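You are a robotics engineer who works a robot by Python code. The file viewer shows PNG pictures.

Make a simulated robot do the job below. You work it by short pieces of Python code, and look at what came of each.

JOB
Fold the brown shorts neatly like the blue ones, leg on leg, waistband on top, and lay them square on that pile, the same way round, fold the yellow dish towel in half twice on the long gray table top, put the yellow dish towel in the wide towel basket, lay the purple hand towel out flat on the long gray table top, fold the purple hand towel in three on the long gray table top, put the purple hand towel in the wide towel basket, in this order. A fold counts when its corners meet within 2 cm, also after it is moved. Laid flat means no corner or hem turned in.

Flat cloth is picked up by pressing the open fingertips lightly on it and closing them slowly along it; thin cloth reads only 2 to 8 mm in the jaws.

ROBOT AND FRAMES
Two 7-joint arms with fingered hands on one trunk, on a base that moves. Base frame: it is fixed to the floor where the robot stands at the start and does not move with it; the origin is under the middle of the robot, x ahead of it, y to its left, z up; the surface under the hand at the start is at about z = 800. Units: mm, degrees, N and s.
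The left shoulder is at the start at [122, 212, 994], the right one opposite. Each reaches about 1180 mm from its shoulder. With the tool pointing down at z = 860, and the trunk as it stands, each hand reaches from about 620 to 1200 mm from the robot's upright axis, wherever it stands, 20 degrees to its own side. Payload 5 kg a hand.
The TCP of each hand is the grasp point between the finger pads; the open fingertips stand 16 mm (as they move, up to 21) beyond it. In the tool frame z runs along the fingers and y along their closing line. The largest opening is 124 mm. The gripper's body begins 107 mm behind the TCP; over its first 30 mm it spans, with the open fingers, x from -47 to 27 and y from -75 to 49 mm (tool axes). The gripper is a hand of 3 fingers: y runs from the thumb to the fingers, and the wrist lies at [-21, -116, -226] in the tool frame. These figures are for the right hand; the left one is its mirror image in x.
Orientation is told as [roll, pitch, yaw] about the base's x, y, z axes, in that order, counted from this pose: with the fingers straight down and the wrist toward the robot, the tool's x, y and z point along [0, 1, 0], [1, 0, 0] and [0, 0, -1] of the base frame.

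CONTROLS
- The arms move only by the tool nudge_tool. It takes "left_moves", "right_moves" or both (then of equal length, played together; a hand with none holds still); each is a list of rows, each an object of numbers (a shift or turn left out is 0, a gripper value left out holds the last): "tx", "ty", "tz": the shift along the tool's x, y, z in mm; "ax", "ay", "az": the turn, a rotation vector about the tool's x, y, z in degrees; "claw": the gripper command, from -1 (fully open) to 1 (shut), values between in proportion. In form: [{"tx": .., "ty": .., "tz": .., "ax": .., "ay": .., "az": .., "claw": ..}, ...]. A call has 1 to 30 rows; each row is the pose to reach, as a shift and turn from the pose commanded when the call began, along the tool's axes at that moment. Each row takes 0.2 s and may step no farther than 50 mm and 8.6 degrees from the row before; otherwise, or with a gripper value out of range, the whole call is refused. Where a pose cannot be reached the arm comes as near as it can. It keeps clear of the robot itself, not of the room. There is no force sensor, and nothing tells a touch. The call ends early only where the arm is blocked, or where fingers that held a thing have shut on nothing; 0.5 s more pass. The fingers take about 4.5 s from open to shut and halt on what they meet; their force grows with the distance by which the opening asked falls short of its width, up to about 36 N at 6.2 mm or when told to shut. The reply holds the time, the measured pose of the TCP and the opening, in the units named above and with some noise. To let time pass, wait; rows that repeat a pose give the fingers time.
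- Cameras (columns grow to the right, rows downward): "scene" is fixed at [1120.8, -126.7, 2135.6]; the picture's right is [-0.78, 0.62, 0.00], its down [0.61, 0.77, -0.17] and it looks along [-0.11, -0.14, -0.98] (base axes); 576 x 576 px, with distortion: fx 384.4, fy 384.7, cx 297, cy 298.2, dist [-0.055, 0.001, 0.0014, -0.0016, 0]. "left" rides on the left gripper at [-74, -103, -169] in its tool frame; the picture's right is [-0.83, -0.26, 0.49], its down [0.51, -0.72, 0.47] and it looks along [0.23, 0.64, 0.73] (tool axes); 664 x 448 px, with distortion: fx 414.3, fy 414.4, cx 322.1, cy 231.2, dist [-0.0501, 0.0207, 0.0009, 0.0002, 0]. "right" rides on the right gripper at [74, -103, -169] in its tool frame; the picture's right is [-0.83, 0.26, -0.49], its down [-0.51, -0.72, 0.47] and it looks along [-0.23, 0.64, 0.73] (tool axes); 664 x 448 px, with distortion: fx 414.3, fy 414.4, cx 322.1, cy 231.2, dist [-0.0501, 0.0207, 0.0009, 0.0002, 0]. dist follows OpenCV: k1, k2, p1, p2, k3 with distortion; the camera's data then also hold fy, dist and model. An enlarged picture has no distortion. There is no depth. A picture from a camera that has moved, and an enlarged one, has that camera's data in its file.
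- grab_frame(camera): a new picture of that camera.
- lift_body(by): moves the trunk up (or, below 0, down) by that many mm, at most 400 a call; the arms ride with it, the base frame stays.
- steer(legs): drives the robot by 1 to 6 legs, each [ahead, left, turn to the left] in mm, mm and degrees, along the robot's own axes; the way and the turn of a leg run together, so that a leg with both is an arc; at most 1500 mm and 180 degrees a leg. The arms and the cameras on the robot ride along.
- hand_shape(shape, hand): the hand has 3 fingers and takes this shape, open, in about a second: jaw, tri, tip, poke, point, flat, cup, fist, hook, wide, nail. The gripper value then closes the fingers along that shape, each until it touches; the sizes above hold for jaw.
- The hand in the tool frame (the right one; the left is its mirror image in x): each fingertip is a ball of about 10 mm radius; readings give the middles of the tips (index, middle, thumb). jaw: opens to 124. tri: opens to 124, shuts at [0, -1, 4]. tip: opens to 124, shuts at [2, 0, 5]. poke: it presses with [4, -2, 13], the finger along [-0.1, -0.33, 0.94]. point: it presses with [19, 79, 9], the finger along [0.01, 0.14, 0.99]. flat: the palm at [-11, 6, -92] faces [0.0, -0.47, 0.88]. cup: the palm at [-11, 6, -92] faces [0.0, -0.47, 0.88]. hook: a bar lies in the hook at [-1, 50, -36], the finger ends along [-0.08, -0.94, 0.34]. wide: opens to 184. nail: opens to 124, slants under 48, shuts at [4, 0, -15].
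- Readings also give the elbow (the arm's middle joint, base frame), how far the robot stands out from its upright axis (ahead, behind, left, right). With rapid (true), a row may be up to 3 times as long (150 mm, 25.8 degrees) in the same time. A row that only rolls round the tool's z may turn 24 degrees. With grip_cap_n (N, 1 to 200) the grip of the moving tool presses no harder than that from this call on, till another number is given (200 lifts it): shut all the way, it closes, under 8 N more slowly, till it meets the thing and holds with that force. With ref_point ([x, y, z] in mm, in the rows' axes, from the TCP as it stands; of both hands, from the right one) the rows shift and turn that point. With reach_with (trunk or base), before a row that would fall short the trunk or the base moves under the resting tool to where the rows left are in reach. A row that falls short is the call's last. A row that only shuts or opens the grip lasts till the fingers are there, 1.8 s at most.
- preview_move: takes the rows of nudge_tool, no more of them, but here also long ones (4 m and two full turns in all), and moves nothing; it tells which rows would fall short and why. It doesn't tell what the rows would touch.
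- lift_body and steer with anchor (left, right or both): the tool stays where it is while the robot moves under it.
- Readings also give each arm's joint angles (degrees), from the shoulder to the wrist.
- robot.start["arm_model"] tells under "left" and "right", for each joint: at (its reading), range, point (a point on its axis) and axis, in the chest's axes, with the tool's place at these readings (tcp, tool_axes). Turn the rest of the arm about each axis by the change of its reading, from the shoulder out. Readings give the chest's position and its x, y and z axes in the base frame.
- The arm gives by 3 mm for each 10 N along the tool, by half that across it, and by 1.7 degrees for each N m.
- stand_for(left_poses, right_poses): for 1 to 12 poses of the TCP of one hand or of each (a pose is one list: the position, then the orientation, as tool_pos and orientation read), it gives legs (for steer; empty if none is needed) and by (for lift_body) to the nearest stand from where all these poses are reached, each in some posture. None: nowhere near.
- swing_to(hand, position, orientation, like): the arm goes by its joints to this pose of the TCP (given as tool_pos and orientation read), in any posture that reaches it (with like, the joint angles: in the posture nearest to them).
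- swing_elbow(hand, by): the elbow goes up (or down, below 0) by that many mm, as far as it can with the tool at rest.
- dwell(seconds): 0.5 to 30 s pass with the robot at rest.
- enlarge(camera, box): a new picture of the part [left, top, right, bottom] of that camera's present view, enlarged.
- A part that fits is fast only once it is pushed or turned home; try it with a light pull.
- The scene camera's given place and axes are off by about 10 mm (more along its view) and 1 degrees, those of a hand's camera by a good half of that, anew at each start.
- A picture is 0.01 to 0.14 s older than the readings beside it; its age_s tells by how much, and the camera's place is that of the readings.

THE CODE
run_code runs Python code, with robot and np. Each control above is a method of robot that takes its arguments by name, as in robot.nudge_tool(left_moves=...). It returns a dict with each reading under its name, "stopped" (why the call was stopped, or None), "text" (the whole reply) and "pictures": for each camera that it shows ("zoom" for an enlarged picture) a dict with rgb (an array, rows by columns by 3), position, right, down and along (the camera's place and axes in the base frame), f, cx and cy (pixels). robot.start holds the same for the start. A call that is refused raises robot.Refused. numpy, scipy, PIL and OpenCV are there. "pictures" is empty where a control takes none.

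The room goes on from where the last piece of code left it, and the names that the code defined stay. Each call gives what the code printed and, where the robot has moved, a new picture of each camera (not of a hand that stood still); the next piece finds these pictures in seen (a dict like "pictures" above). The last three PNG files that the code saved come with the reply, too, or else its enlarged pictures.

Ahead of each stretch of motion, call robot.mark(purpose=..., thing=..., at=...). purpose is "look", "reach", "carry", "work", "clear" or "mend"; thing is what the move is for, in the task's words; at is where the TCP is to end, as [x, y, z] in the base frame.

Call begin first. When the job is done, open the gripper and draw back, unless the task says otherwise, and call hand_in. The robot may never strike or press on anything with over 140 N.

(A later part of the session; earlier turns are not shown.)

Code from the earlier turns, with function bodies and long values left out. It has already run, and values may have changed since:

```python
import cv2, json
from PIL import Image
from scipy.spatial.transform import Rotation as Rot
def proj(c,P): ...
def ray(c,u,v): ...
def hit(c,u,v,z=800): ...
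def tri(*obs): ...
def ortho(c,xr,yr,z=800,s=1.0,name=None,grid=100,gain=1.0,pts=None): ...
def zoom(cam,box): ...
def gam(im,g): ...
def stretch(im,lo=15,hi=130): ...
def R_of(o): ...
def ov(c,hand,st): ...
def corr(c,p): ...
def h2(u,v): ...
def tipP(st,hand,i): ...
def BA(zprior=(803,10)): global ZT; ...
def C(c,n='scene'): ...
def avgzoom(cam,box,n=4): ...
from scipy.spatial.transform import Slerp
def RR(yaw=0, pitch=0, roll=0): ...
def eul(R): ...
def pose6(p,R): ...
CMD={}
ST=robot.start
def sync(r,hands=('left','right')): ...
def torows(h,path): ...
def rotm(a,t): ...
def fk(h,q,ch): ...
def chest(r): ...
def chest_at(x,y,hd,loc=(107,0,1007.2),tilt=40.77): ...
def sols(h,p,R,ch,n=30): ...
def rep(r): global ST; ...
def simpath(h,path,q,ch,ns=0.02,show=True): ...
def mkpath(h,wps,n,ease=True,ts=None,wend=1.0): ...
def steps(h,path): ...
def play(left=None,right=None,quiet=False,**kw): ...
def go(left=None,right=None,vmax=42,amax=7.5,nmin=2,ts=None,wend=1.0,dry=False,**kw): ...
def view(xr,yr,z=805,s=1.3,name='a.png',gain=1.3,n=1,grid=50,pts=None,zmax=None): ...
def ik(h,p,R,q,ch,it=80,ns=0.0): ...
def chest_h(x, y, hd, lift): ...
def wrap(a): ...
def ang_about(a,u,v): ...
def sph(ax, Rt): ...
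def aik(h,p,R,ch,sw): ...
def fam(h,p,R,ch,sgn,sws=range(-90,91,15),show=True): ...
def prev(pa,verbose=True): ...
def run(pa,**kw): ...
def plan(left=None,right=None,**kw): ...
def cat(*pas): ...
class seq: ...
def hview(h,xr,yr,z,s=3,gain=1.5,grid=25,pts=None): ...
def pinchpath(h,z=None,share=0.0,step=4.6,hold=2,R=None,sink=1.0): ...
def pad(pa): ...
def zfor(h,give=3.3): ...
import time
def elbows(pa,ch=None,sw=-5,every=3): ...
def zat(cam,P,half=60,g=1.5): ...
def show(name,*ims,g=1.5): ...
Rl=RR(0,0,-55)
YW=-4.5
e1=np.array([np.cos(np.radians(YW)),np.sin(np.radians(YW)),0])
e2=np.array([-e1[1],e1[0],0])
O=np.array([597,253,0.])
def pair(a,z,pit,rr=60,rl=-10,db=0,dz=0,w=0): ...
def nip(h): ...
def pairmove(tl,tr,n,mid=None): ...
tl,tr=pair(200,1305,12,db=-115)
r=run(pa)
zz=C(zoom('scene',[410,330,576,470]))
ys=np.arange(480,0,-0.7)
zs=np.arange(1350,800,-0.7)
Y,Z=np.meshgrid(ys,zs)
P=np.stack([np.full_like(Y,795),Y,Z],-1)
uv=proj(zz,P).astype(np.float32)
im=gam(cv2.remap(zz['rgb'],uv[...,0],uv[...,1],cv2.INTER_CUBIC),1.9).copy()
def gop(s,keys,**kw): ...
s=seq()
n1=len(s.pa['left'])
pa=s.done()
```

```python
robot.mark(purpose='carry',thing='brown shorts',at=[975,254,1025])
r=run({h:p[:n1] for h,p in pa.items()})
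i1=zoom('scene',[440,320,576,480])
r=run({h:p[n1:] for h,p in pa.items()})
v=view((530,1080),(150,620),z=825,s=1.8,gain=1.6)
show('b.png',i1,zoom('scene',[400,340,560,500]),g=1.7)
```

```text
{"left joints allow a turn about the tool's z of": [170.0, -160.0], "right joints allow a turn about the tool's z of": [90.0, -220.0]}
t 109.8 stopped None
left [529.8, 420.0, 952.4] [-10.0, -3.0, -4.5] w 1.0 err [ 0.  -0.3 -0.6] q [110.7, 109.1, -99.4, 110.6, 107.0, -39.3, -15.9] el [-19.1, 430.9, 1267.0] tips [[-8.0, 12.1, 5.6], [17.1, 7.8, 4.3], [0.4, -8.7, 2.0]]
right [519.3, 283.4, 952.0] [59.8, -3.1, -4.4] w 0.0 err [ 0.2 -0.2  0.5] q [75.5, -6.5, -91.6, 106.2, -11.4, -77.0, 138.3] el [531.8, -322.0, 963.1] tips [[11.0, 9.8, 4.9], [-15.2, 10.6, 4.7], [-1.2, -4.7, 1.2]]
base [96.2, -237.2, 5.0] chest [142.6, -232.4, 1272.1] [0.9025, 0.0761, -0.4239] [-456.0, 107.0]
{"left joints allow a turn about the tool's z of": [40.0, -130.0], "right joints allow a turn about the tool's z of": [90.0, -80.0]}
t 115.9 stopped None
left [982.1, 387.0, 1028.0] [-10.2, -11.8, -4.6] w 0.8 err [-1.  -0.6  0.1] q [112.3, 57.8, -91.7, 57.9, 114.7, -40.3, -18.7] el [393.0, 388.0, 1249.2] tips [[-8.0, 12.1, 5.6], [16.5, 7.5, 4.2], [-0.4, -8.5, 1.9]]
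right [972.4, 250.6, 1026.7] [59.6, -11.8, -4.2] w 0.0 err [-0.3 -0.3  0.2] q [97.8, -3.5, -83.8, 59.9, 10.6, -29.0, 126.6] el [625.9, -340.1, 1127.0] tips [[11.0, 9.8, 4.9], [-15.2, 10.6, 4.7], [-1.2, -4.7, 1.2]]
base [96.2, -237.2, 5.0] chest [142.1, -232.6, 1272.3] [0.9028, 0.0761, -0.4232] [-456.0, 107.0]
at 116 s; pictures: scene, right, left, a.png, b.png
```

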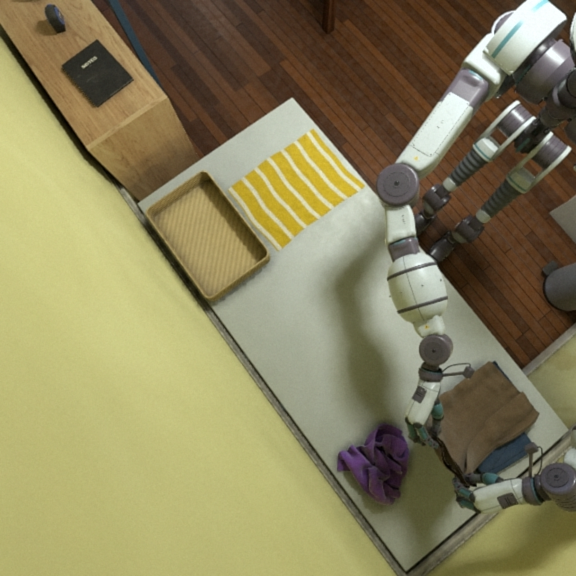

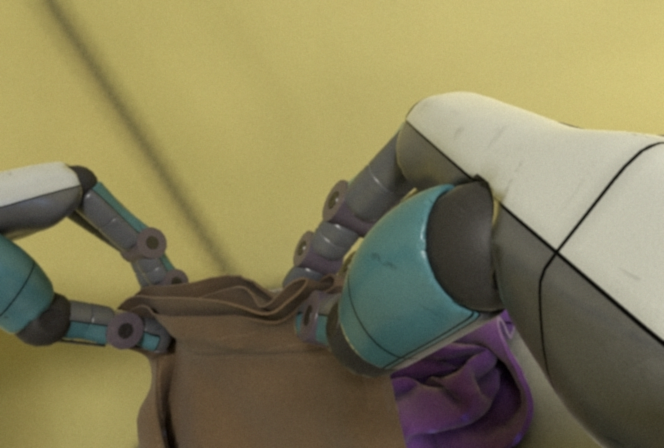

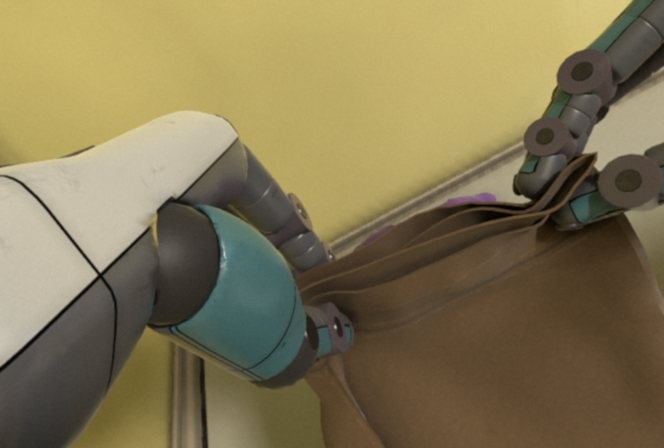

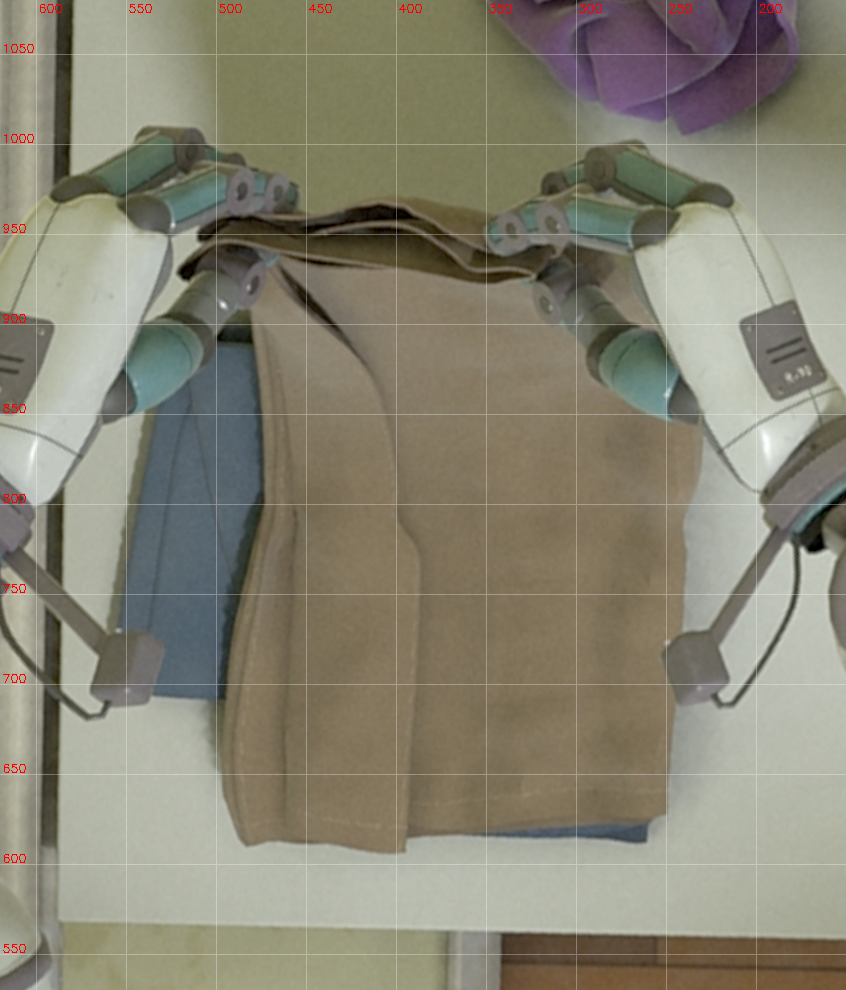

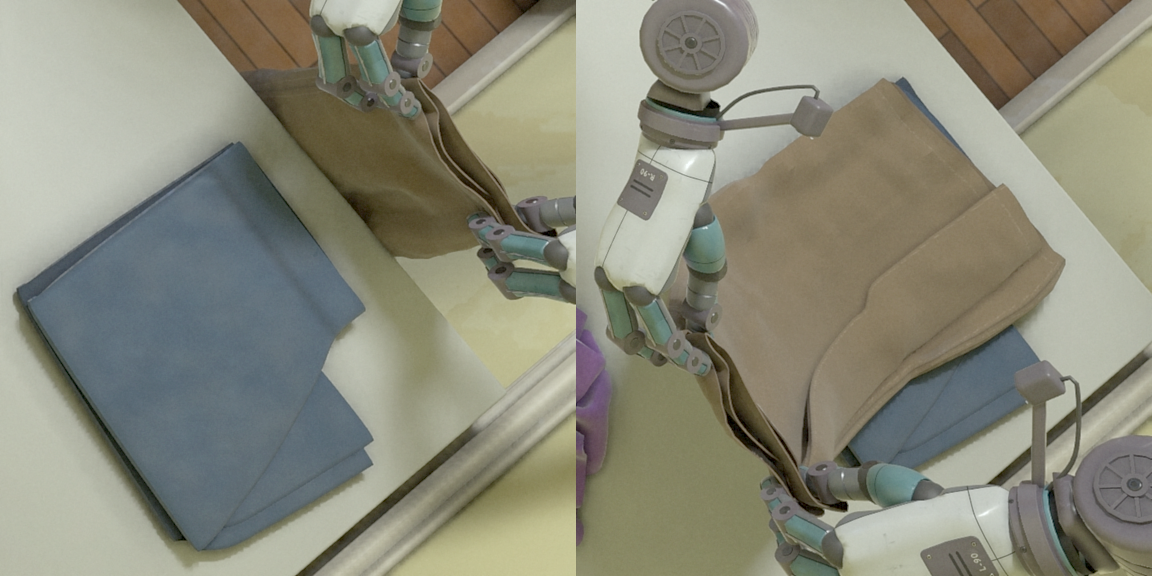

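```python
def tpair(a,z,pit,tilt,db=0,rr=60,rl=-10,w=0,yaw=None,L=134):
    t=np.radians(tilt);pr=O+a*e1+(30+db)*e2+[0,0,z];pl=pr+L*(np.cos(t)*e2+np.sin(t)*np.array([0,0,1.]))
    RRr=RR(YW,pit,rr+tilt*0.6);RRl=RR(YW,pit,rl+tilt)
    return (pl-3*RRl[:,2],RRl,w),(pr-3*RRr[:,2],RRr,w)
robot.mark(purpose='mend',thing='brown shorts',at=[820,140,1320])
s=seq();gop(s,[tpair(280,1170,12,6,db=-20),tpair(220,1325,12,12,db=-120)],vmax=30)
pa=s.done();elbows(pa);r=run(pa)
time.sleep(2)
zz=C(zoom('scene',[400,320,576,470]))
show('a.png',cv2.resize(gam(zz['rgb'],1.9),None,fx=1.6,fy=1.6,interpolation=cv2.INTER_CUBIC))
```

```text
left (margin, elbow y) [(58, 393), (58, 415), (46, 431), (30, 435), (37, 431), (35, 425), (35, 425)]
right (margin, elbow y) [(20, -345), (23, -369), (26, -393), (29, -422), (34, -465), (36, -498), (36, -498)]
{"left joints allow a turn about the tool's z of": [120.0, -160.0], "right joints allow a turn about the tool's z of": [100.0, -360.0]}
t 120.2 stopped None
left [818.5, 274.8, 1355.2] [2.1, -11.7, -4.4] w 0.8 err [-0.4 -1.8 -0.6] q [145.5, 69.4, -93.3, 95.1, 86.6, -68.2, 18.1] el [279.9, 427.8, 1364.9] tips [[-8.0, 12.1, 5.6], [16.5, 7.5, 4.2], [-0.1, -8.4, 3.2]]
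right [808.4, 142.2, 1326.3] [66.8, -12.1, -4.2] w 0.0 err [-0.4 -1.1  0.2] q [111.7, 14.5, -73.5, 103.5, 25.7, -55.5, 128.3] el [654.9, -488.9, 1248.1] tips [[11.0, 9.8, 4.9], [-15.2, 10.6, 4.7], [-1.2, -4.7, 1.2]]
base [96.2, -237.3, 5.0] chest [141.7, -233.2, 1272.5] [0.9031, 0.0763, -0.4225] [-456.0, 107.0]
at 123 s; pictures: scene, right, left, a.png
```

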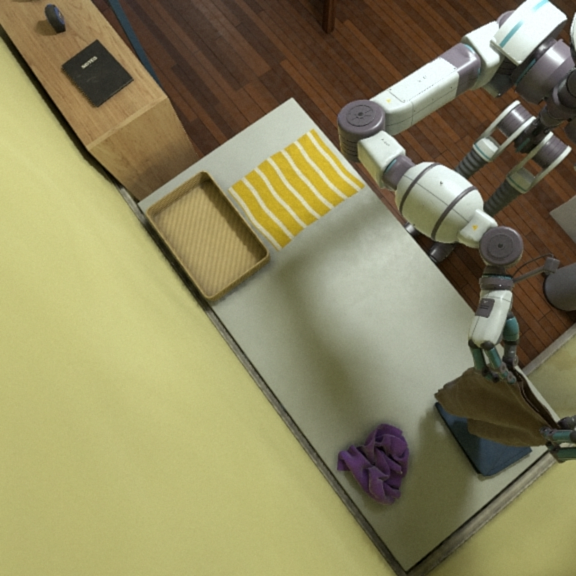

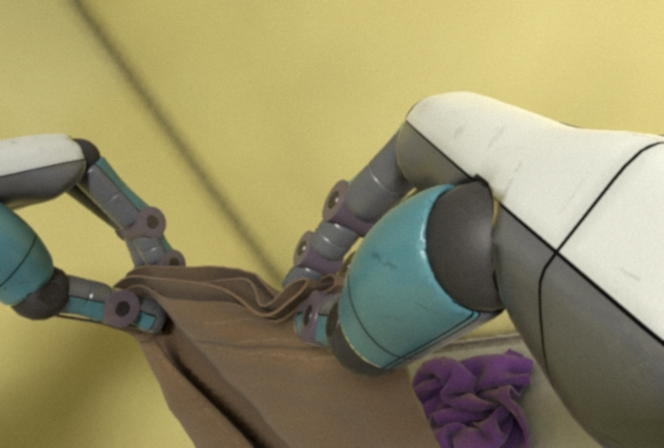

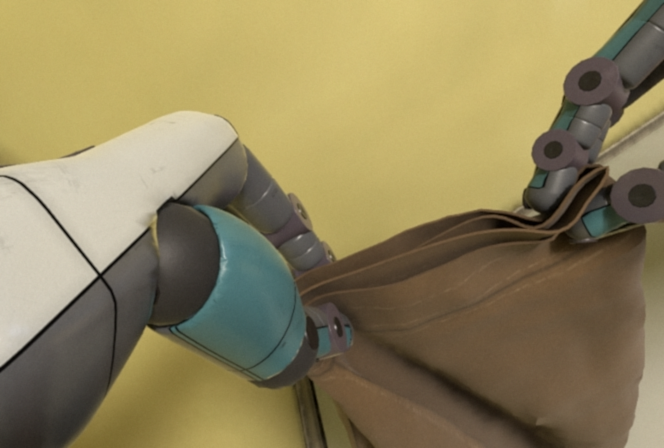

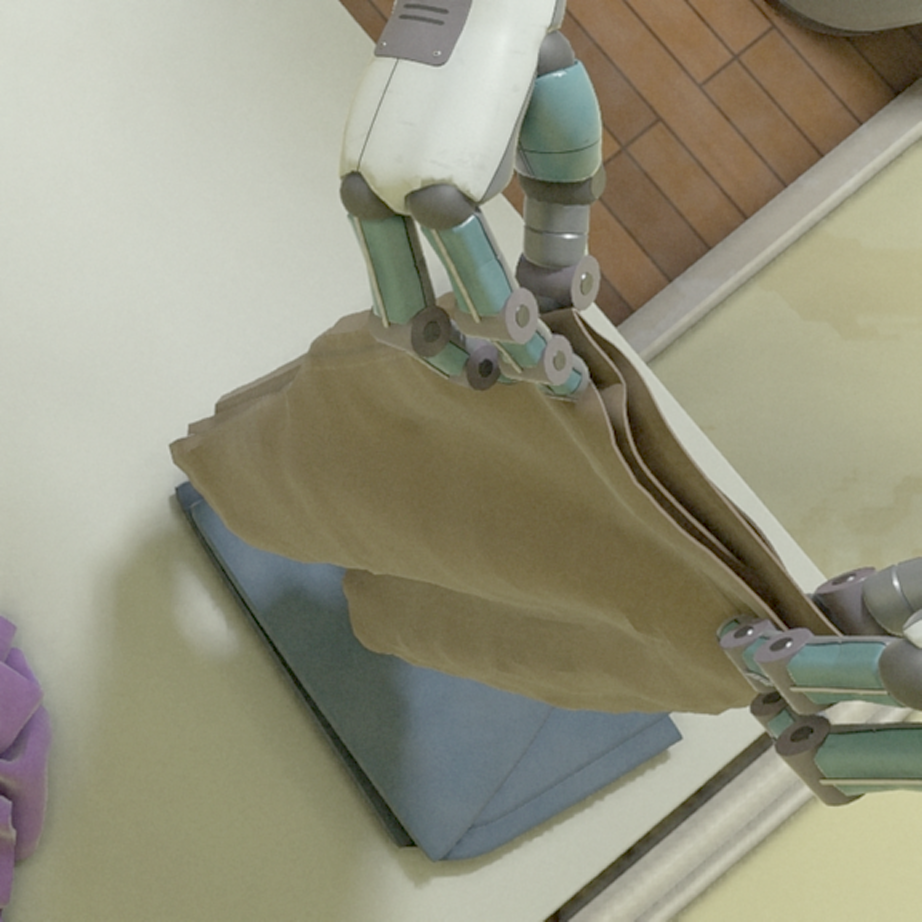

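```python
ch=chest(ST)
def best(h,p,R,c=None,sws=(-30,-10,10,30)):
    f=fam(h,np.array(p,float),R,c or ch,-1,list(sws),False)
    return [(a[0],int(a[2])) for a in f],(f[1][1].round(),f[1][3].round()) if len(f)>1 else None
for y in (-60,60):
  for yaw,pit,rol in [(70,0,0),(90,0,0),(90,-20,0),(110,-25,0),(90,-20,-20),(110,-30,-20)]:
    print('L',y,yaw,pit,rol,best('left',(820,y,1345),RR(yaw,pit,rol)))
for az in (10,30,50):
  for z in (1255,1070,895):
    print('R',az,z,best('right',(820,0,z),RR(az-90,0,75)))
```

```text
L -60 70 0 0 ([(-30, -32), (-10, -20), (10, -6), (30, 7)], (array([ 129.,   25.,  -71.,   90.,   66., -136.,  112.]), array([ 559.,  185., 1381.])))
L -60 90 0 0 ([(-30, -40), (-10, -28), (10, -15), (30, -1)], (array([ 129.,   21.,  -72.,   82.,   71., -144.,  131.]), array([ 572.,  156., 1383.])))
L -60 90 -20 0 ([(-30, -27), (-10, -14), (10, 0), (30, 10)], (array([ 131.,   28.,  -73.,   83.,   90., -129.,  138.]), array([ 541.,  209., 1398.])))
L -60 110 -25 0 ([(-30, -25), (-10, -12), (10, 0), (30, 10)], (array([ 132.,   29.,  -74.,   82.,   98., -127.,  160.]), array([ 537.,  216., 1399.])))
L -60 90 -20 -20 ([(-30, -21), (-10, -6), (10, 8), (30, 6)], (array([ 130.,   33.,  -71.,   97.,   81., -122.,  152.]), array([ 523.,  246., 1384.])))
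L -60 110 -30 -20 ([(-30, -20), (-10, -5), (10, -2), (30, 1)], (array([ 130.,   34.,  -71.,   96.,   88., -120.,  176.]), array([ 520.,  248., 1386.])))
L 60 70 0 0 ([(-30, -27), (-10, -15), (10, -1), (30, 6)], (array([ 130.,   37.,  -74.,   92.,   65., -130.,  103.]), array([ 507.,  268., 1381.])))
L 60 90 0 0 ([(-30, -36), (-10, -24), (10, -11), (30, 2)], (array([ 130.,   32.,  -74.,   85.,   67., -140.,  121.]), array([ 527.,  240., 1382.])))
L 60 90 -20 0 ([(-30, -25), (-10, -11), (10, 1), (30, 6)], (array([ 133.,   38.,  -77.,   83.,   87., -127.,  126.]), array([ 492.,  279., 1398.])))
L 60 110 -25 0 ([(-30, -24), (-10, -11), (10, 1), (30, 5)], (array([ 134.,   39.,  -78.,   82.,   95., -126.,  149.]), array([ 488.,  283., 1399.])))
L 60 90 -20 -20 ([(-30, -16), (-10, -2), (10, 13), (30, 5)], (array([ 133.,   45.,  -75.,   98.,   80., -117.,  141.]), array([ 459.,  320., 1383.])))
L 60 110 -30 -20 ([(-30, -16), (-10, -1), (10, 8), (30, 5)], (array([ 133.,   45.,  -76.,   96.,   87., -117.,  164.]), array([ 457.,  320., 1385.])))
R 10 1255 ([(-30, -14), (-10, -17), (10, -13), (30, -3)], (array([ 109.,   -1.,  -81.,   98.,    3., -132.,  169.]), array([ 648., -357., 1223.])))
R 10 1070 ([(-30, -9), (-10, -12), (10, -9), (30, -1)], (array([  99.,   -0.,  -93.,   95.,   -1., -128., -178.]), array([ 631., -365., 1127.])))
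R 10 895 ([(-30, -5), (-10, -4), (10, -2), (30, 3)], (array([  89.,   -2., -102.,   84.,   -4., -120., -167.]), array([ 595., -353., 1045.])))
R 30 1255 ([(-30, 0), (-10, 0), (10, -4), (30, 10)], (array([ 109.,    9.,  -81.,  111.,    6., -115.,  165.]), array([ 655., -440., 1218.])))
R 30 1070 ([(-30, 8), (-10, -3), (10, 5), (30, 11)], (array([  98.,   10.,  -93.,  107.,   -5., -111.,  176.]), array([ 635., -449., 1120.])))
R 30 895 ([(-30, 0), (-10, -2), (10, 10), (30, 13)], (array([  88.,    8., -102.,   96.,  -14., -103., -174.]), array([ 601., -441., 1038.])))
R 50 1255 ([(-30, 21), (-10, 11), (10, -5), (30, 6)], (array([108.,  19., -80., 118.,  10., -93., 161.]), array([ 647., -529., 1215.])))
R 50 1070 ([(-30, 19), (-10, 2), (10, 0), (30, 16)], (array([ 96.,  20., -91., 115.,  -7., -87., 170.]), array([ 624., -538., 1116.])))
R 50 895 ([(-30, 6), (-10, -7), (10, 7), (30, 14)], (array([  86.,   19., -100.,  103.,  -21.,  -80., -180.]), array([ 590., -528., 1035.])))
at 123 s; pictures: none, as the robot has not moved
```

```python
print(robot.preview_move(left_moves=[{}],right_moves=[{}])['text']);print({h:CMD[h][0] for h in CMD})
s=seq();gop(s,[tpair(40,1325,8,10,db=-35),tpair(-115,1290,3,8,db=-5),tpair(-125,1120,3,7,db=0),tpair(-80,945,3,6,db=4)],vmax=38)
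n1=len(s.pa['left'])
gop(s,[tpair(90,912,0,5,db=4),tpair(270,925,8,3),tpair(380,935,15,0),tpair(435,935,20,-6)],vmax=28)
pa=s.done();print(n1,len(pa['left']));elbows(pa)
prev({h:p[:n1] for h,p in pa.items()});prev(pa)
```

```text
every row is in reach
left fingertips at the last pose, as now bent (base frame): [[831.0, 268.0, 1353.0], [828.0, 291.0, 1354.0], [811.0, 276.0, 1351.0]]
right fingertips at the last pose, as now bent (base frame): [[817.0, 152.0, 1337.0], [823.0, 141.0, 1313.0], [804.0, 145.0, 1324.0]]
{'left': array([ 818.91,  276.63, 1355.79]), 'right': array([ 808.8 ,  143.28, 1326.14])}
29 54
left (margin, elbow y) [(36, 427), (40, 435), (42, 440), (40, 435), (33, 414), (31, 405), (28, 408), (26, 408), (27, 413), (30, 418), (29, 428), (38, 442), (45, 450), (54, 447), (63, 434), (66, 411), (54, 381), (39, 346), (30, 321)]
right (margin, elbow y) [(35, -490), (33, -458), (28, -412), (21, -358), (13, -287), (9, -257), (9, -256), (9, -262), (7, -274), (5, -284), (5, -300), (6, -325), (8, -347), (12, -359), (16, -361), (18, -348), (17, -323), (13, -291), (10, -271)]
29 rows: every row is in reach
54 rows: every row is in reach
at 125 s; pictures: scene
```

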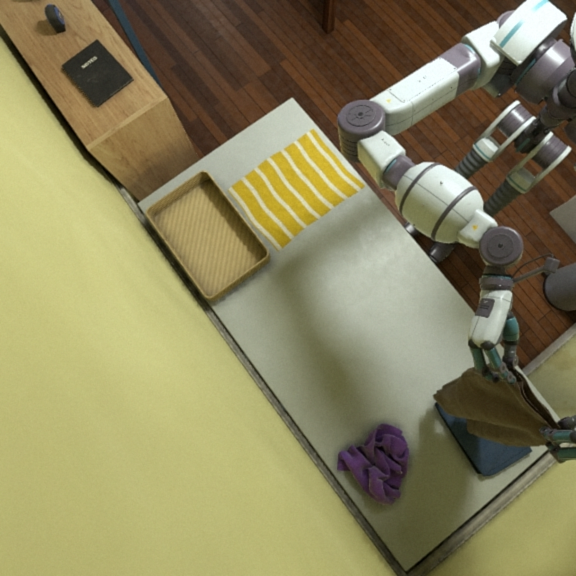

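```python
print({h:CMD[h][0] for h in CMD})
robot.mark(purpose='carry',thing='brown shorts',at=[1033,248,935])
r=run({h:p[:n1] for h,p in pa.items()},quiet=True)
r=run({h:p[n1:] for h,p in pa.items()})
v=view((530,1130),(150,620),z=825,s=1.7,gain=1.6)
show('b.png',zoom('scene',[450,355,555,460]),g=1.8)
```

```text
{'left': array([ 818.91,  276.63, 1355.79]), 'right': array([ 808.8 ,  143.28, 1326.14])}
{"left joints allow a turn about the tool's z of": [170.0, -160.0], "right joints allow a turn about the tool's z of": [90.0, -220.0]}
{"left joints allow a turn about the tool's z of": [10.0, -20.0], "right joints allow a turn about the tool's z of": [60.0, 0.0]}
t 137.1 stopped None
left [1041.3, 381.9, 922.4] [-16.2, -19.8, -4.4] w 0.6 err [-1.3 -0.6 -1.3] q [99.5, 45.5, -83.1, 34.5, 140.8, -38.4, -49.1] el [463.0, 324.1, 1169.8] tips [[-8.0, 12.1, 5.6], [16.5, 7.5, 4.2], [0.6, -9.0, 1.8]]
right [1030.7, 245.7, 935.1] [55.8, -19.7, -4.2] w 0.0 err [-1.6 -0.6 -1.5] q [92.2, -11.9, -81.3, 37.1, -12.5, -15.7, 134.4] el [592.1, -273.0, 1089.0] tips [[11.0, 9.8, 4.9], [-15.2, 10.6, 4.7], [-1.2, -4.7, 1.2]]
base [96.1, -237.3, 5.0] chest [141.6, -232.9, 1271.6] [0.9025, 0.0762, -0.4238] [-456.0, 107.0]
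at 138 s; pictures: scene, right, left, a.png, b.png
```

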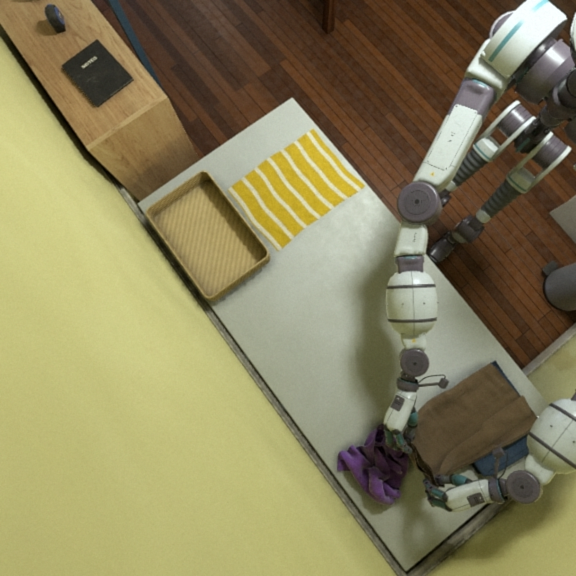

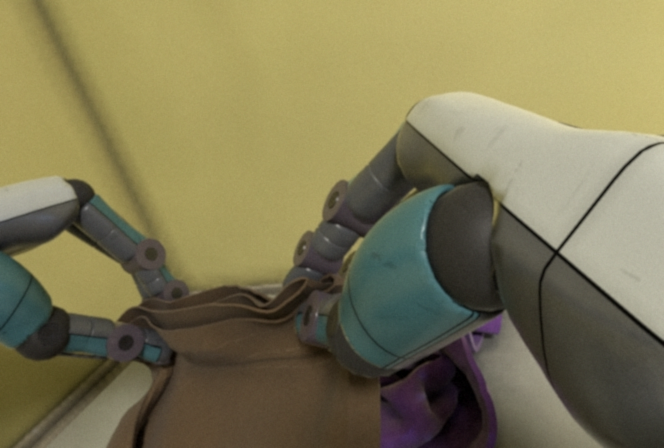

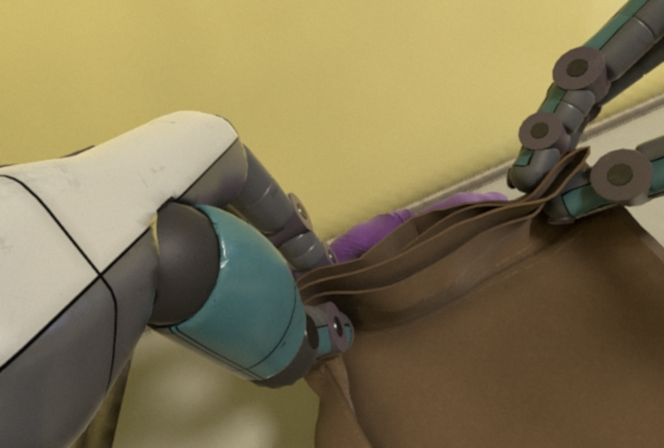

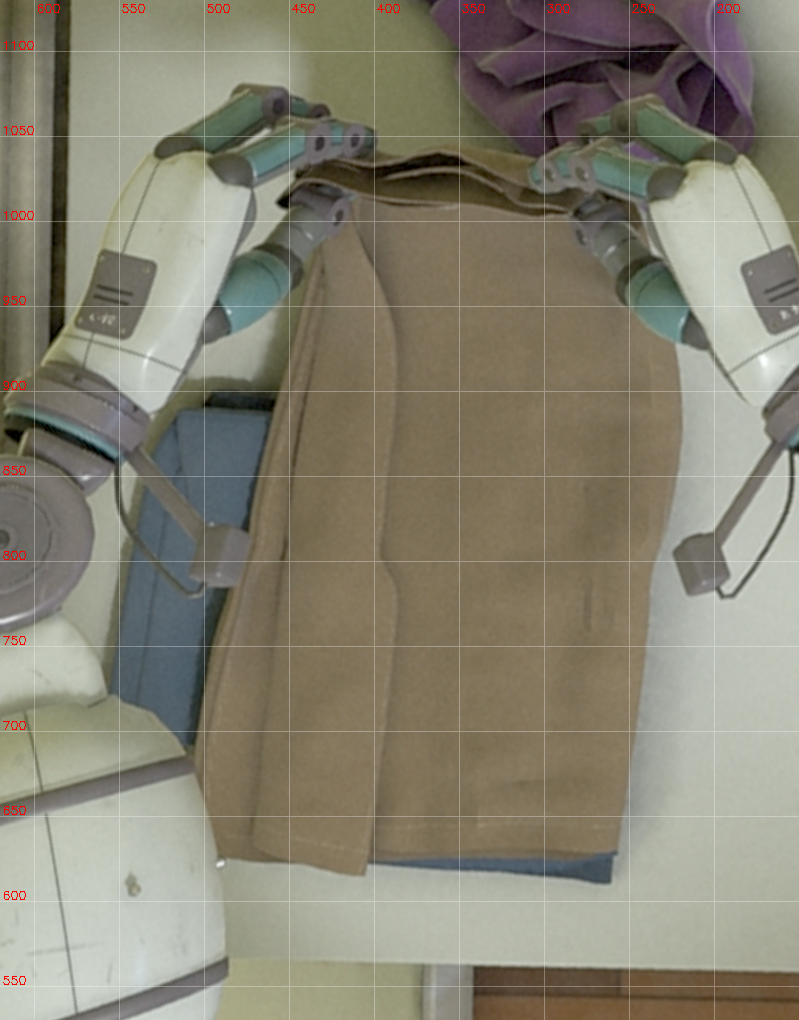

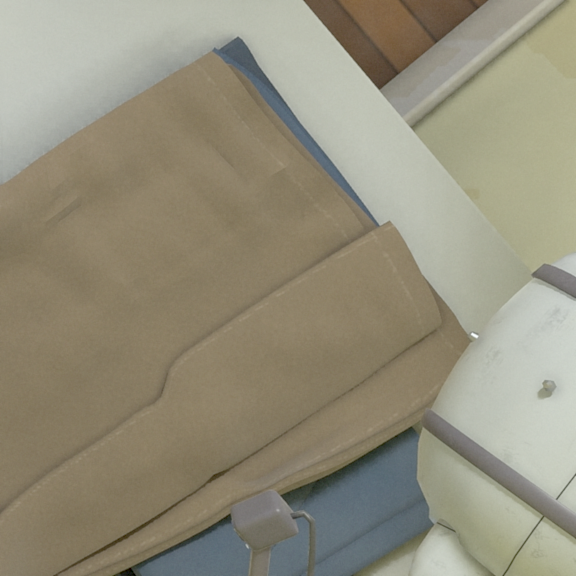

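```python
def caps(h,p,R,c,sw):
    f=fam(h,np.array(p,float),R,c,-1,[sw],False)
    if not f: return None
    _,q,mg,el=f[0];P,Rr,pts,_=fk(h,q,c);sg=1 if h=='right' else -1
    S,E,W=pts[1],pts[3],pts[5];palm=P+Rr@np.array([-5*sg,-15,-115]);cam=P+Rr@np.array([74*sg,-103,-169])
    return dict(q=q,mg=mg,el=el,seg=[(S,E,70),(E,W,80),(W,palm,55),(palm,P,35),(W,cam,20)])
def segd(a,b,c,d):
    t=np.linspace(0,1,15)[:,None];return np.linalg.norm((a+(b-a)*t)[:,None]-(c+(d-c)*t)[None],axis=2).min()
def clear(A,B): return min(segd(a,b,c,d)-r1-r2 for a,b,r1 in A['seg'] for c,d,r2 in B['seg'])
def ymax(A): return max(max(a[1],b[1])+r for a,b,r in A['seg'])
for bx,by,hd,lf in [(130,-130,30,270),(130,-130,30,370),(170,-150,35,370),(170,-100,25,370),(200,-160,45,370)]:
    c=chest_h(bx,by,hd,lf);print(bx,by,hd,lf)
    for lp,lpit in [((1000,392,1000),10),((1035,385,930),5)]:
      for sw in (5,40):
        A=caps('left',lp,RR(YW,lpit,-5),c,sw)
        if A is None: print('  L unreachable');continue
        out=[]
        for p,yaw in [((665,418,845),0),((665,500,835),25),((650,545,850),40)]:
            B=caps('right',p,RR(yaw,0,0),c,-15)
            out.append(None if B is None else (int(B['mg']),int(clear(A,B)),int(ymax(B))))
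        print('  ',lp,sw,'Lmg',int(A['mg']),'Lymax',int(ymax(A)),out)
```

```text
130 -130 30 270
   (1000, 392, 1000) 5 Lmg 44 Lymax 524 [(14, 5, 512), (19, 8, 544), (17, -9, 586)]
   (1000, 392, 1000) 40 Lmg 15 Lymax 524 [(14, 62, 512), (19, 60, 544), (17, 43, 586)]
   (1035, 385, 930) 5 Lmg 31 Lymax 516 [(14, -36, 512), (19, -34, 544), (17, -50, 586)]
   (1035, 385, 930) 40 Lmg 13 Lymax 516 [(14, 3, 512), (19, 4, 544), (17, -13, 586)]
130 -130 30 370
   (1000, 392, 1000) 5 Lmg 38 Lymax 524 [(21, 26, 512), (16, 24, 544), (13, 5, 586)]
   (1000, 392, 1000) 40 Lmg 7 Lymax 524 [(21, 67, 512), (16, 62, 544), (13, 42, 586)]
  L unreachable
  L unreachable
170 -150 35 370
   (1000, 392, 1000) 5 Lmg 37 Lymax 524 [(20, 26, 512), (18, 23, 544), (16, 5, 586)]
   (1000, 392, 1000) 40 Lmg 5 Lymax 524 [(20, 69, 512), (18, 63, 544), (16, 44, 586)]
  L unreachable
  L unreachable
170 -100 25 370
   (1000, 392, 1000) 5 Lmg 51 Lymax 561 [(18, 44, 512), (14, 40, 544), (11, 19, 586)]
   (1000, 392, 1000) 40 Lmg 12 Lymax 526 [(18, 101, 512), (14, 92, 544), (11, 73, 586)]
   (1035, 385, 930) 5 Lmg 42 Lymax 516 [(18, 5, 512), (14, 2, 544), (11, -17, 586)]
   (1035, 385, 930) 40 Lmg 14 Lymax 516 [(18, 58, 512), (14, 51, 544), (11, 32, 586)]
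200 -160 45 370
   (1000, 392, 1000) 5 Lmg 25 Lymax 524 [(15, 20, 512), (28, 17, 544), (26, 0, 586)]
   (1000, 392, 1000) 40 Lmg 1 Lymax 524 [(15, 55, 512), (28, 49, 544), (26, 30, 586)]
  L unreachable
  L unreachable
at 138 s; pictures: none, as the robot has not moved
```

```python
robot.mark(purpose='mend',thing='brown shorts',at=[650,490,930])
Rl=RR(YW,22,-16);Rr_=RR(YW,20,52)
s=seq().go(left=[((1046,380,868),Rl,0)],right=[((1038,247,892),Rr_,0)],vmax=22)
s.go(left=[((1047,381,868),Rl,28)],nmin=5)
s.go(left=[((1025,395,935),RR(0,15,-8),40),((850,450,975),RR(10,5,0),44),((625,478,935),RR(15,0,0),44)],vmax=40)
pa=s.done();elbows(pa);r=run(pa)
v=view((530,1130),(150,620),z=820,s=1.7,gain=1.6)
show('b.png',hview('left',(600,860),(350,600),815,s=3,gain=1.8))
```

```text
left (margin, elbow y) [(28, 318), (21, 295), (21, 293), (27, 308), (46, 353), (61, 396), (62, 436), (50, 452), (42, 451), (39, 445)]
right (margin, elbow y) [(10, -265), (5, -233), (5, -233), (5, -233), (5, -233), (5, -233), (5, -233), (5, -233), (5, -233), (5, -233)]
{"left joints allow a turn about the tool's z of": [180.0, -150.0], "right joints allow a turn about the tool's z of": [40.0, 0.0]}
t 145.2 stopped None
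left [624.5, 477.0, 935.4] [-0.1, -0.3, 15.0] w 42.7 err [-0.5 -1.   0.4] q [128.6, 98.2, -114.4, 105.0, 70.1, -44.9, 25.3] el [70.8, 453.9, 1241.1] tips [[-8.1, 30.7, 5.6], [14.4, 32.4, 5.4], [-0.3, -32.1, 4.0]]
right [1037.0, 247.4, 892.4] [52.1, -19.9, -4.7] w 0.0 err [-1.   0.4  0.4] q [91.1, -17.0, -82.1, 26.7, -17.3, -13.4, 137.1] el [572.2, -235.0, 1087.1] tips [[11.0, 9.8, 4.9], [-15.2, 10.6, 4.7], [-1.2, -4.7, 1.2]]
base [96.2, -237.2, 5.0] chest [141.8, -232.8, 1272.2] [0.9029, 0.0761, -0.4231] [-456.0, 107.0]
at 146 s; pictures: scene, right, left, a.png, b.png
```

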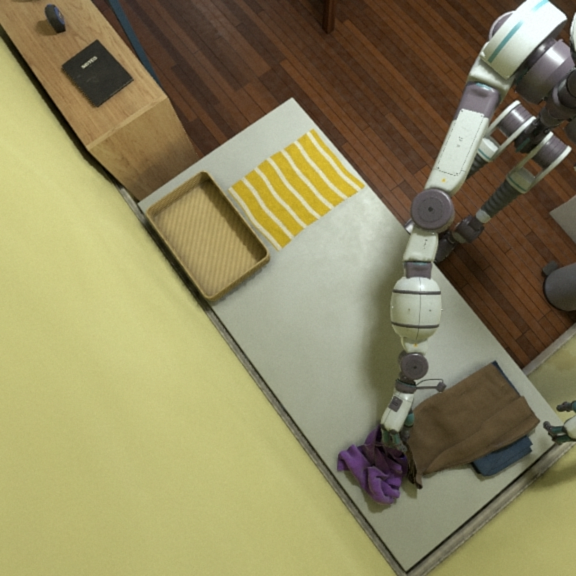

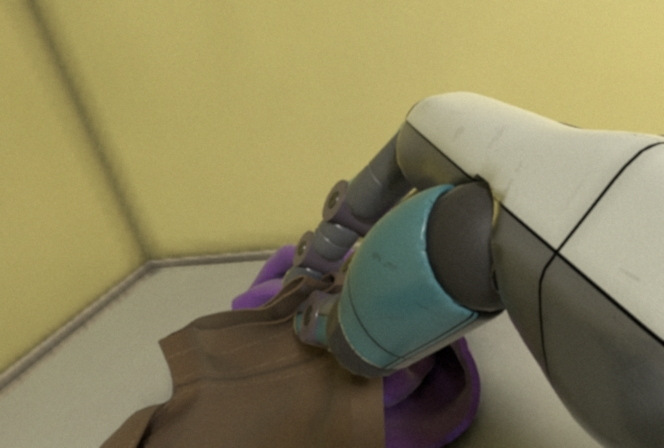

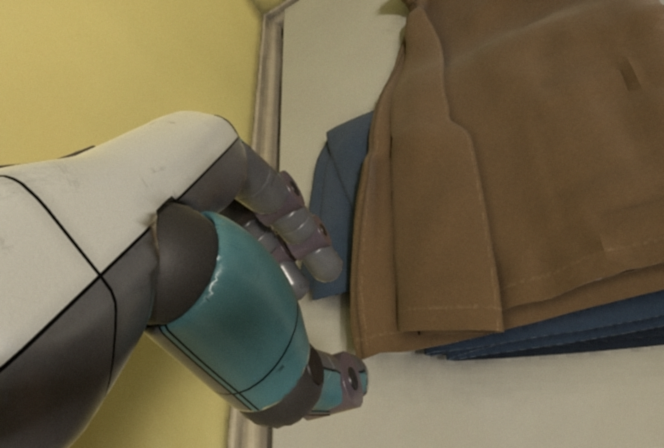

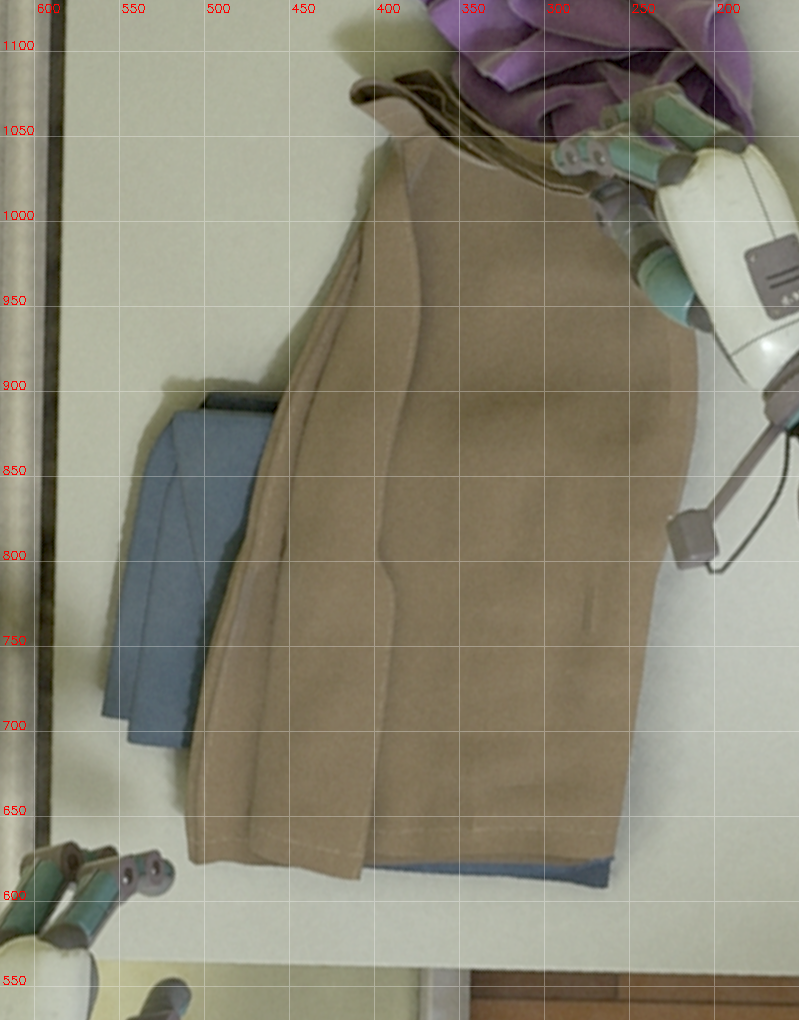

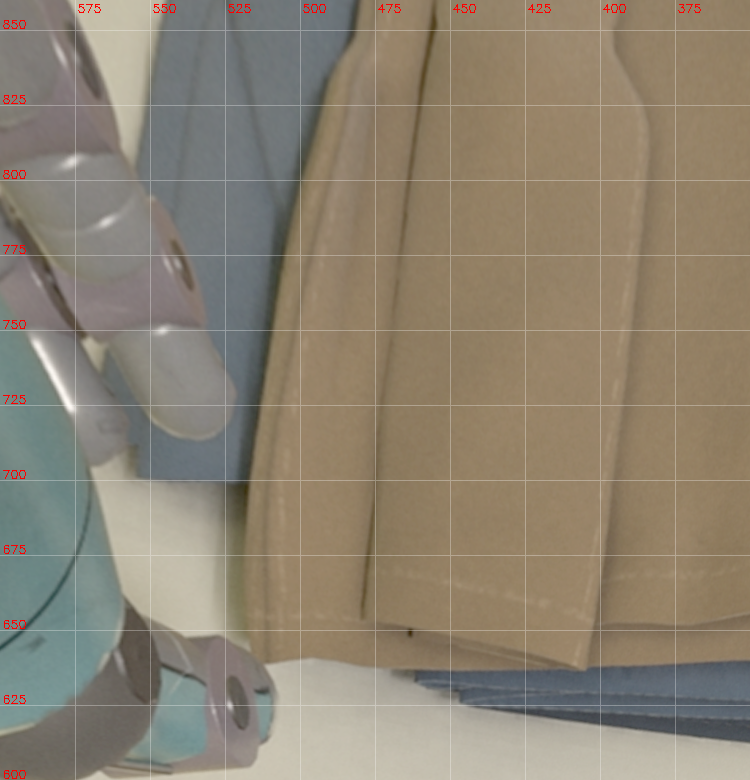

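```python
z1=C(zoom('left',[340,270,520,390]),'left');z2=C(zoom('left',[490,240,664,360]),'left')
Image.fromarray(np.vstack([stretch(z1['rgb'],20,150),stretch(z2['rgb'],15,130)])).save('a.png')
z3=C(avgzoom('scene',[470,355,550,445],3))
Image.fromarray(cv2.resize(stretch(z3['rgb'],30,150),None,fx=1.5,fy=1.5,interpolation=cv2.INTER_CUBIC)).save('b.png')
```

```text
at 146 s; pictures: a.png, b.png
```

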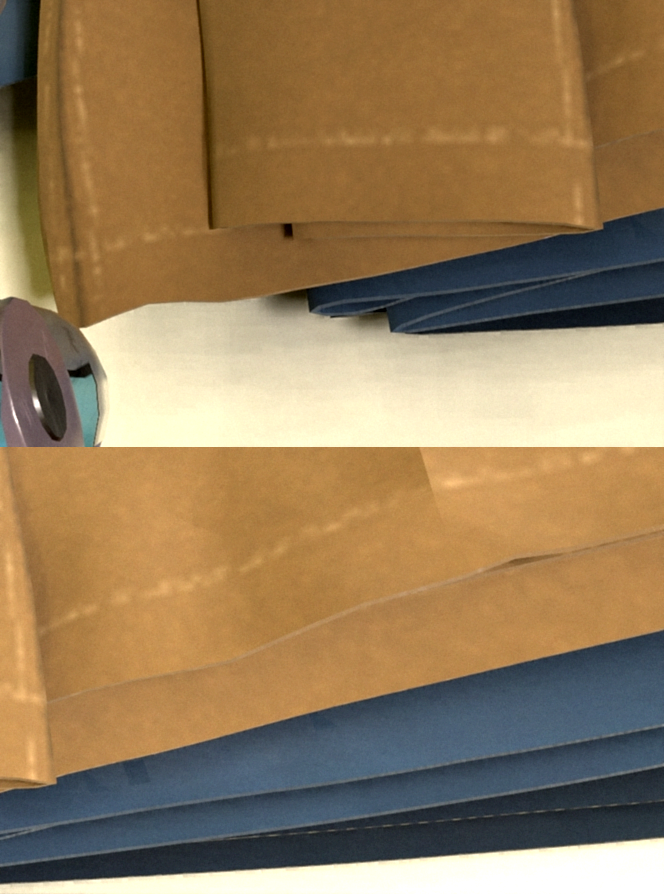

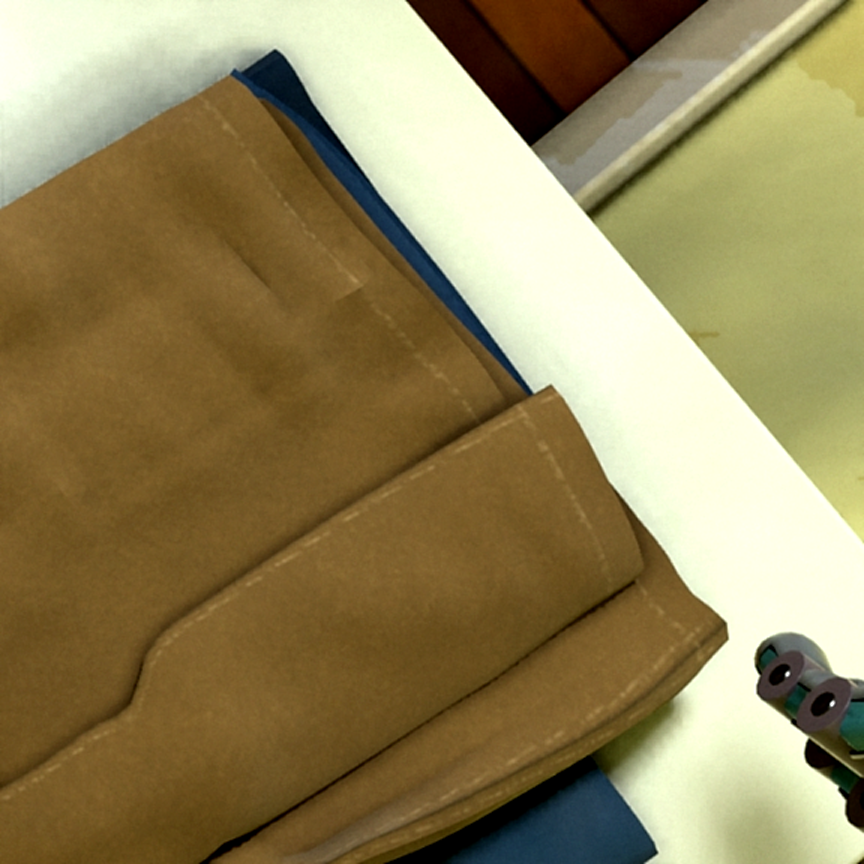

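```python
print('flap corner',tri((z1,601,228),(z3,552/1.5,387/1.5)),'fold end',tri((z1,210,227),(z3,641/1.5,577/1.5)),'low corner',tri((z1,82,326),(z3,727/1.5,633/1.5)))
robot.mark(purpose='mend',thing='brown shorts',at=[680,407,852])
Rg=RR(-3,1.5)
s=seq().go(left=[((672,420,895),Rg,46),((680,407,872),Rg,46)],vmax=30)
r=run(s.done(),quiet=True)
i1=zoom('left',[380,230,664,448]);e0=ST['left_tool_pos'][2]-872
r=run(plan(left=[((680,407,852),Rg,46)],vmax=8));print('free err',e0)
show('a.png',i1,zoom('left',[230,200,530,420]),g=1.7)
```

```text
flap corner (array([624.85, 400.36, 849.04]), [2.1, 2.1]) fold end (array([642.45, 468.04, 843.22]), [2.1, 2.1]) low corner (array([630.76, 499.77, 839.36]), [0.6, 0.6])
{"left joints allow a turn about the tool's z of": [170.0, -160.0]}
{"left joints allow a turn about the tool's z of": [0.0, -160.0]}
t 148.6 stopped None
left [679.4, 406.0, 853.5] [-0.1, -1.4, -3.1] w 44.6 err [-0.6 -1.   1.5] q [119.7, 87.8, -118.0, 100.3, 78.9, -28.9, 10.4] el [153.2, 459.1, 1251.1] tips [[-8.5, 32.7, 5.5], [14.6, 32.8, 4.8], [-0.1, -32.7, 3.9]]
right [1037.2, 247.0, 892.1] [52.1, -19.9, -4.7] w 0.0 err [-0.8  0.   0.1] q [91.0, -16.9, -82.1, 26.7, -17.4, -13.4, 137.1] el [572.1, -235.0, 1086.0] tips [[11.0, 9.8, 4.9], [-15.2, 10.6, 4.7], [-1.2, -4.7, 1.2]]
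base [96.2, -237.3, 5.0] chest [141.8, -233.0, 1272.2] [0.9029, 0.0762, -0.4231] [-456.0, 107.0]
free err 0.5
at 149 s; pictures: scene, left, a.png
```

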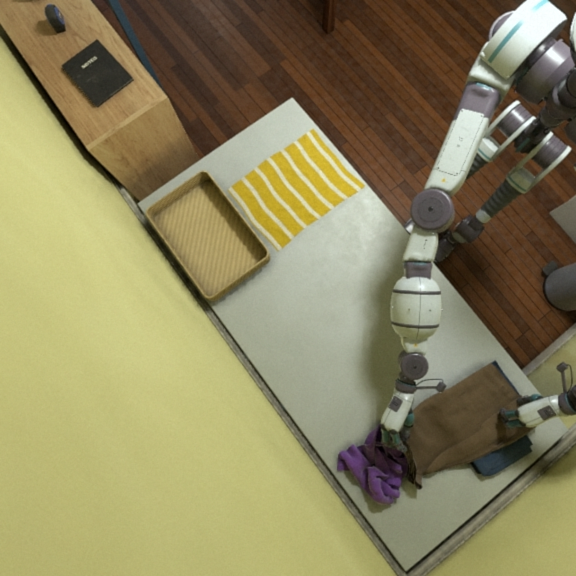

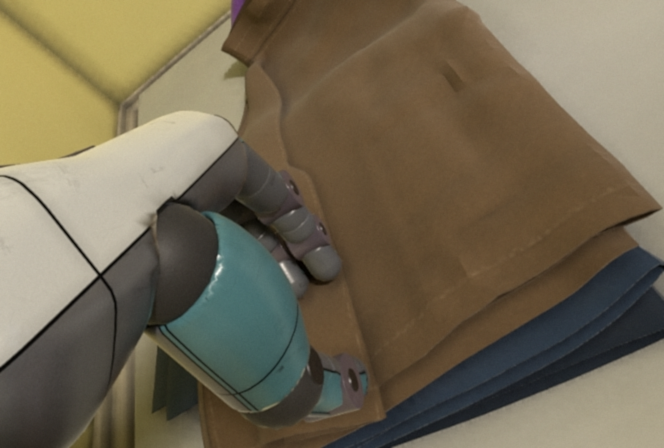

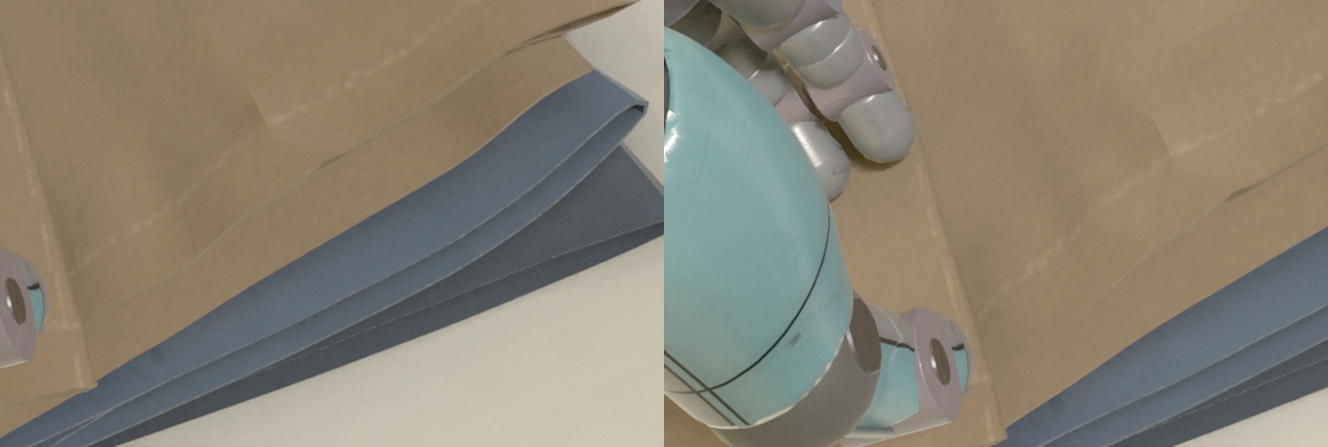

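```python
i0=zoom('left',[560,170,664,300])
r=run({'left':pinchpath('left',849.5,share=0,sink=1.5)})
i1=zoom('left',[230,200,530,420])
r=run(plan(left=[((679,418,890),Rg,0)],vmax=14))
show('a.png',i0,i1,g=1.7);show('b.png',zoom('left',[200,130,664,448]),zoom('scene',[470,365,560,455]),g=1.7)
```

```text
{"left joints allow a turn about the tool's z of": [0.0, -160.0]}
t 151.9 stopped None
left [679.5, 406.4, 848.8] [-0.1, -1.4, -3.1] w 5.3 err [-0.5 -0.6  0.8] q [119.2, 87.5, -118.1, 100.1, 78.6, -28.3, 10.6] el [155.0, 459.1, 1251.1] tips [[-14.9, 8.6, 2.4], [15.1, 5.9, 1.1], [-2.6, -4.5, -0.2]]
right [1037.2, 247.1, 892.0] [52.1, -19.9, -4.7] w 0.0 err [-0.8  0.1  0. ] q [91.0, -16.9, -82.1, 26.7, -17.4, -13.4, 137.1] el [572.1, -235.0, 1086.0] tips [[11.0, 9.8, 4.9], [-15.2, 10.6, 4.7], [-1.2, -4.7, 1.2]]
base [96.2, -237.2, 5.0] chest [141.9, -232.9, 1272.2] [0.9028, 0.0762, -0.4232] [-456.0, 107.0]
{"left joints allow a turn about the tool's z of": [170.0, -160.0]}
t 153.9 stopped None
left [678.3, 417.8, 890.2] [-0.2, -1.4, -3.1] w 1.2 err [-0.7 -0.2  0.2] q [120.9, 89.7, -114.3, 100.7, 82.6, -33.6, 6.2] el [137.9, 459.0, 1253.0] tips [[-9.0, 11.6, 5.5], [15.7, 7.4, 2.4], [0.8, -4.4, 1.1]]
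right [1037.3, 247.0, 891.8] [52.1, -19.9, -4.7] w 0.0 err [-0.7  0.  -0.2] q [91.0, -16.9, -82.1, 26.8, -17.4, -13.4, 137.1] el [572.1, -235.0, 1086.0] tips [[11.0, 9.8, 4.9], [-15.2, 10.6, 4.7], [-1.2, -4.7, 1.2]]
base [96.2, -237.3, 5.0] chest [142.0, -232.8, 1272.2] [0.9028, 0.0761, -0.4233] [-456.0, 107.0]
at 154 s; pictures: scene, left, a.png, b.png
```

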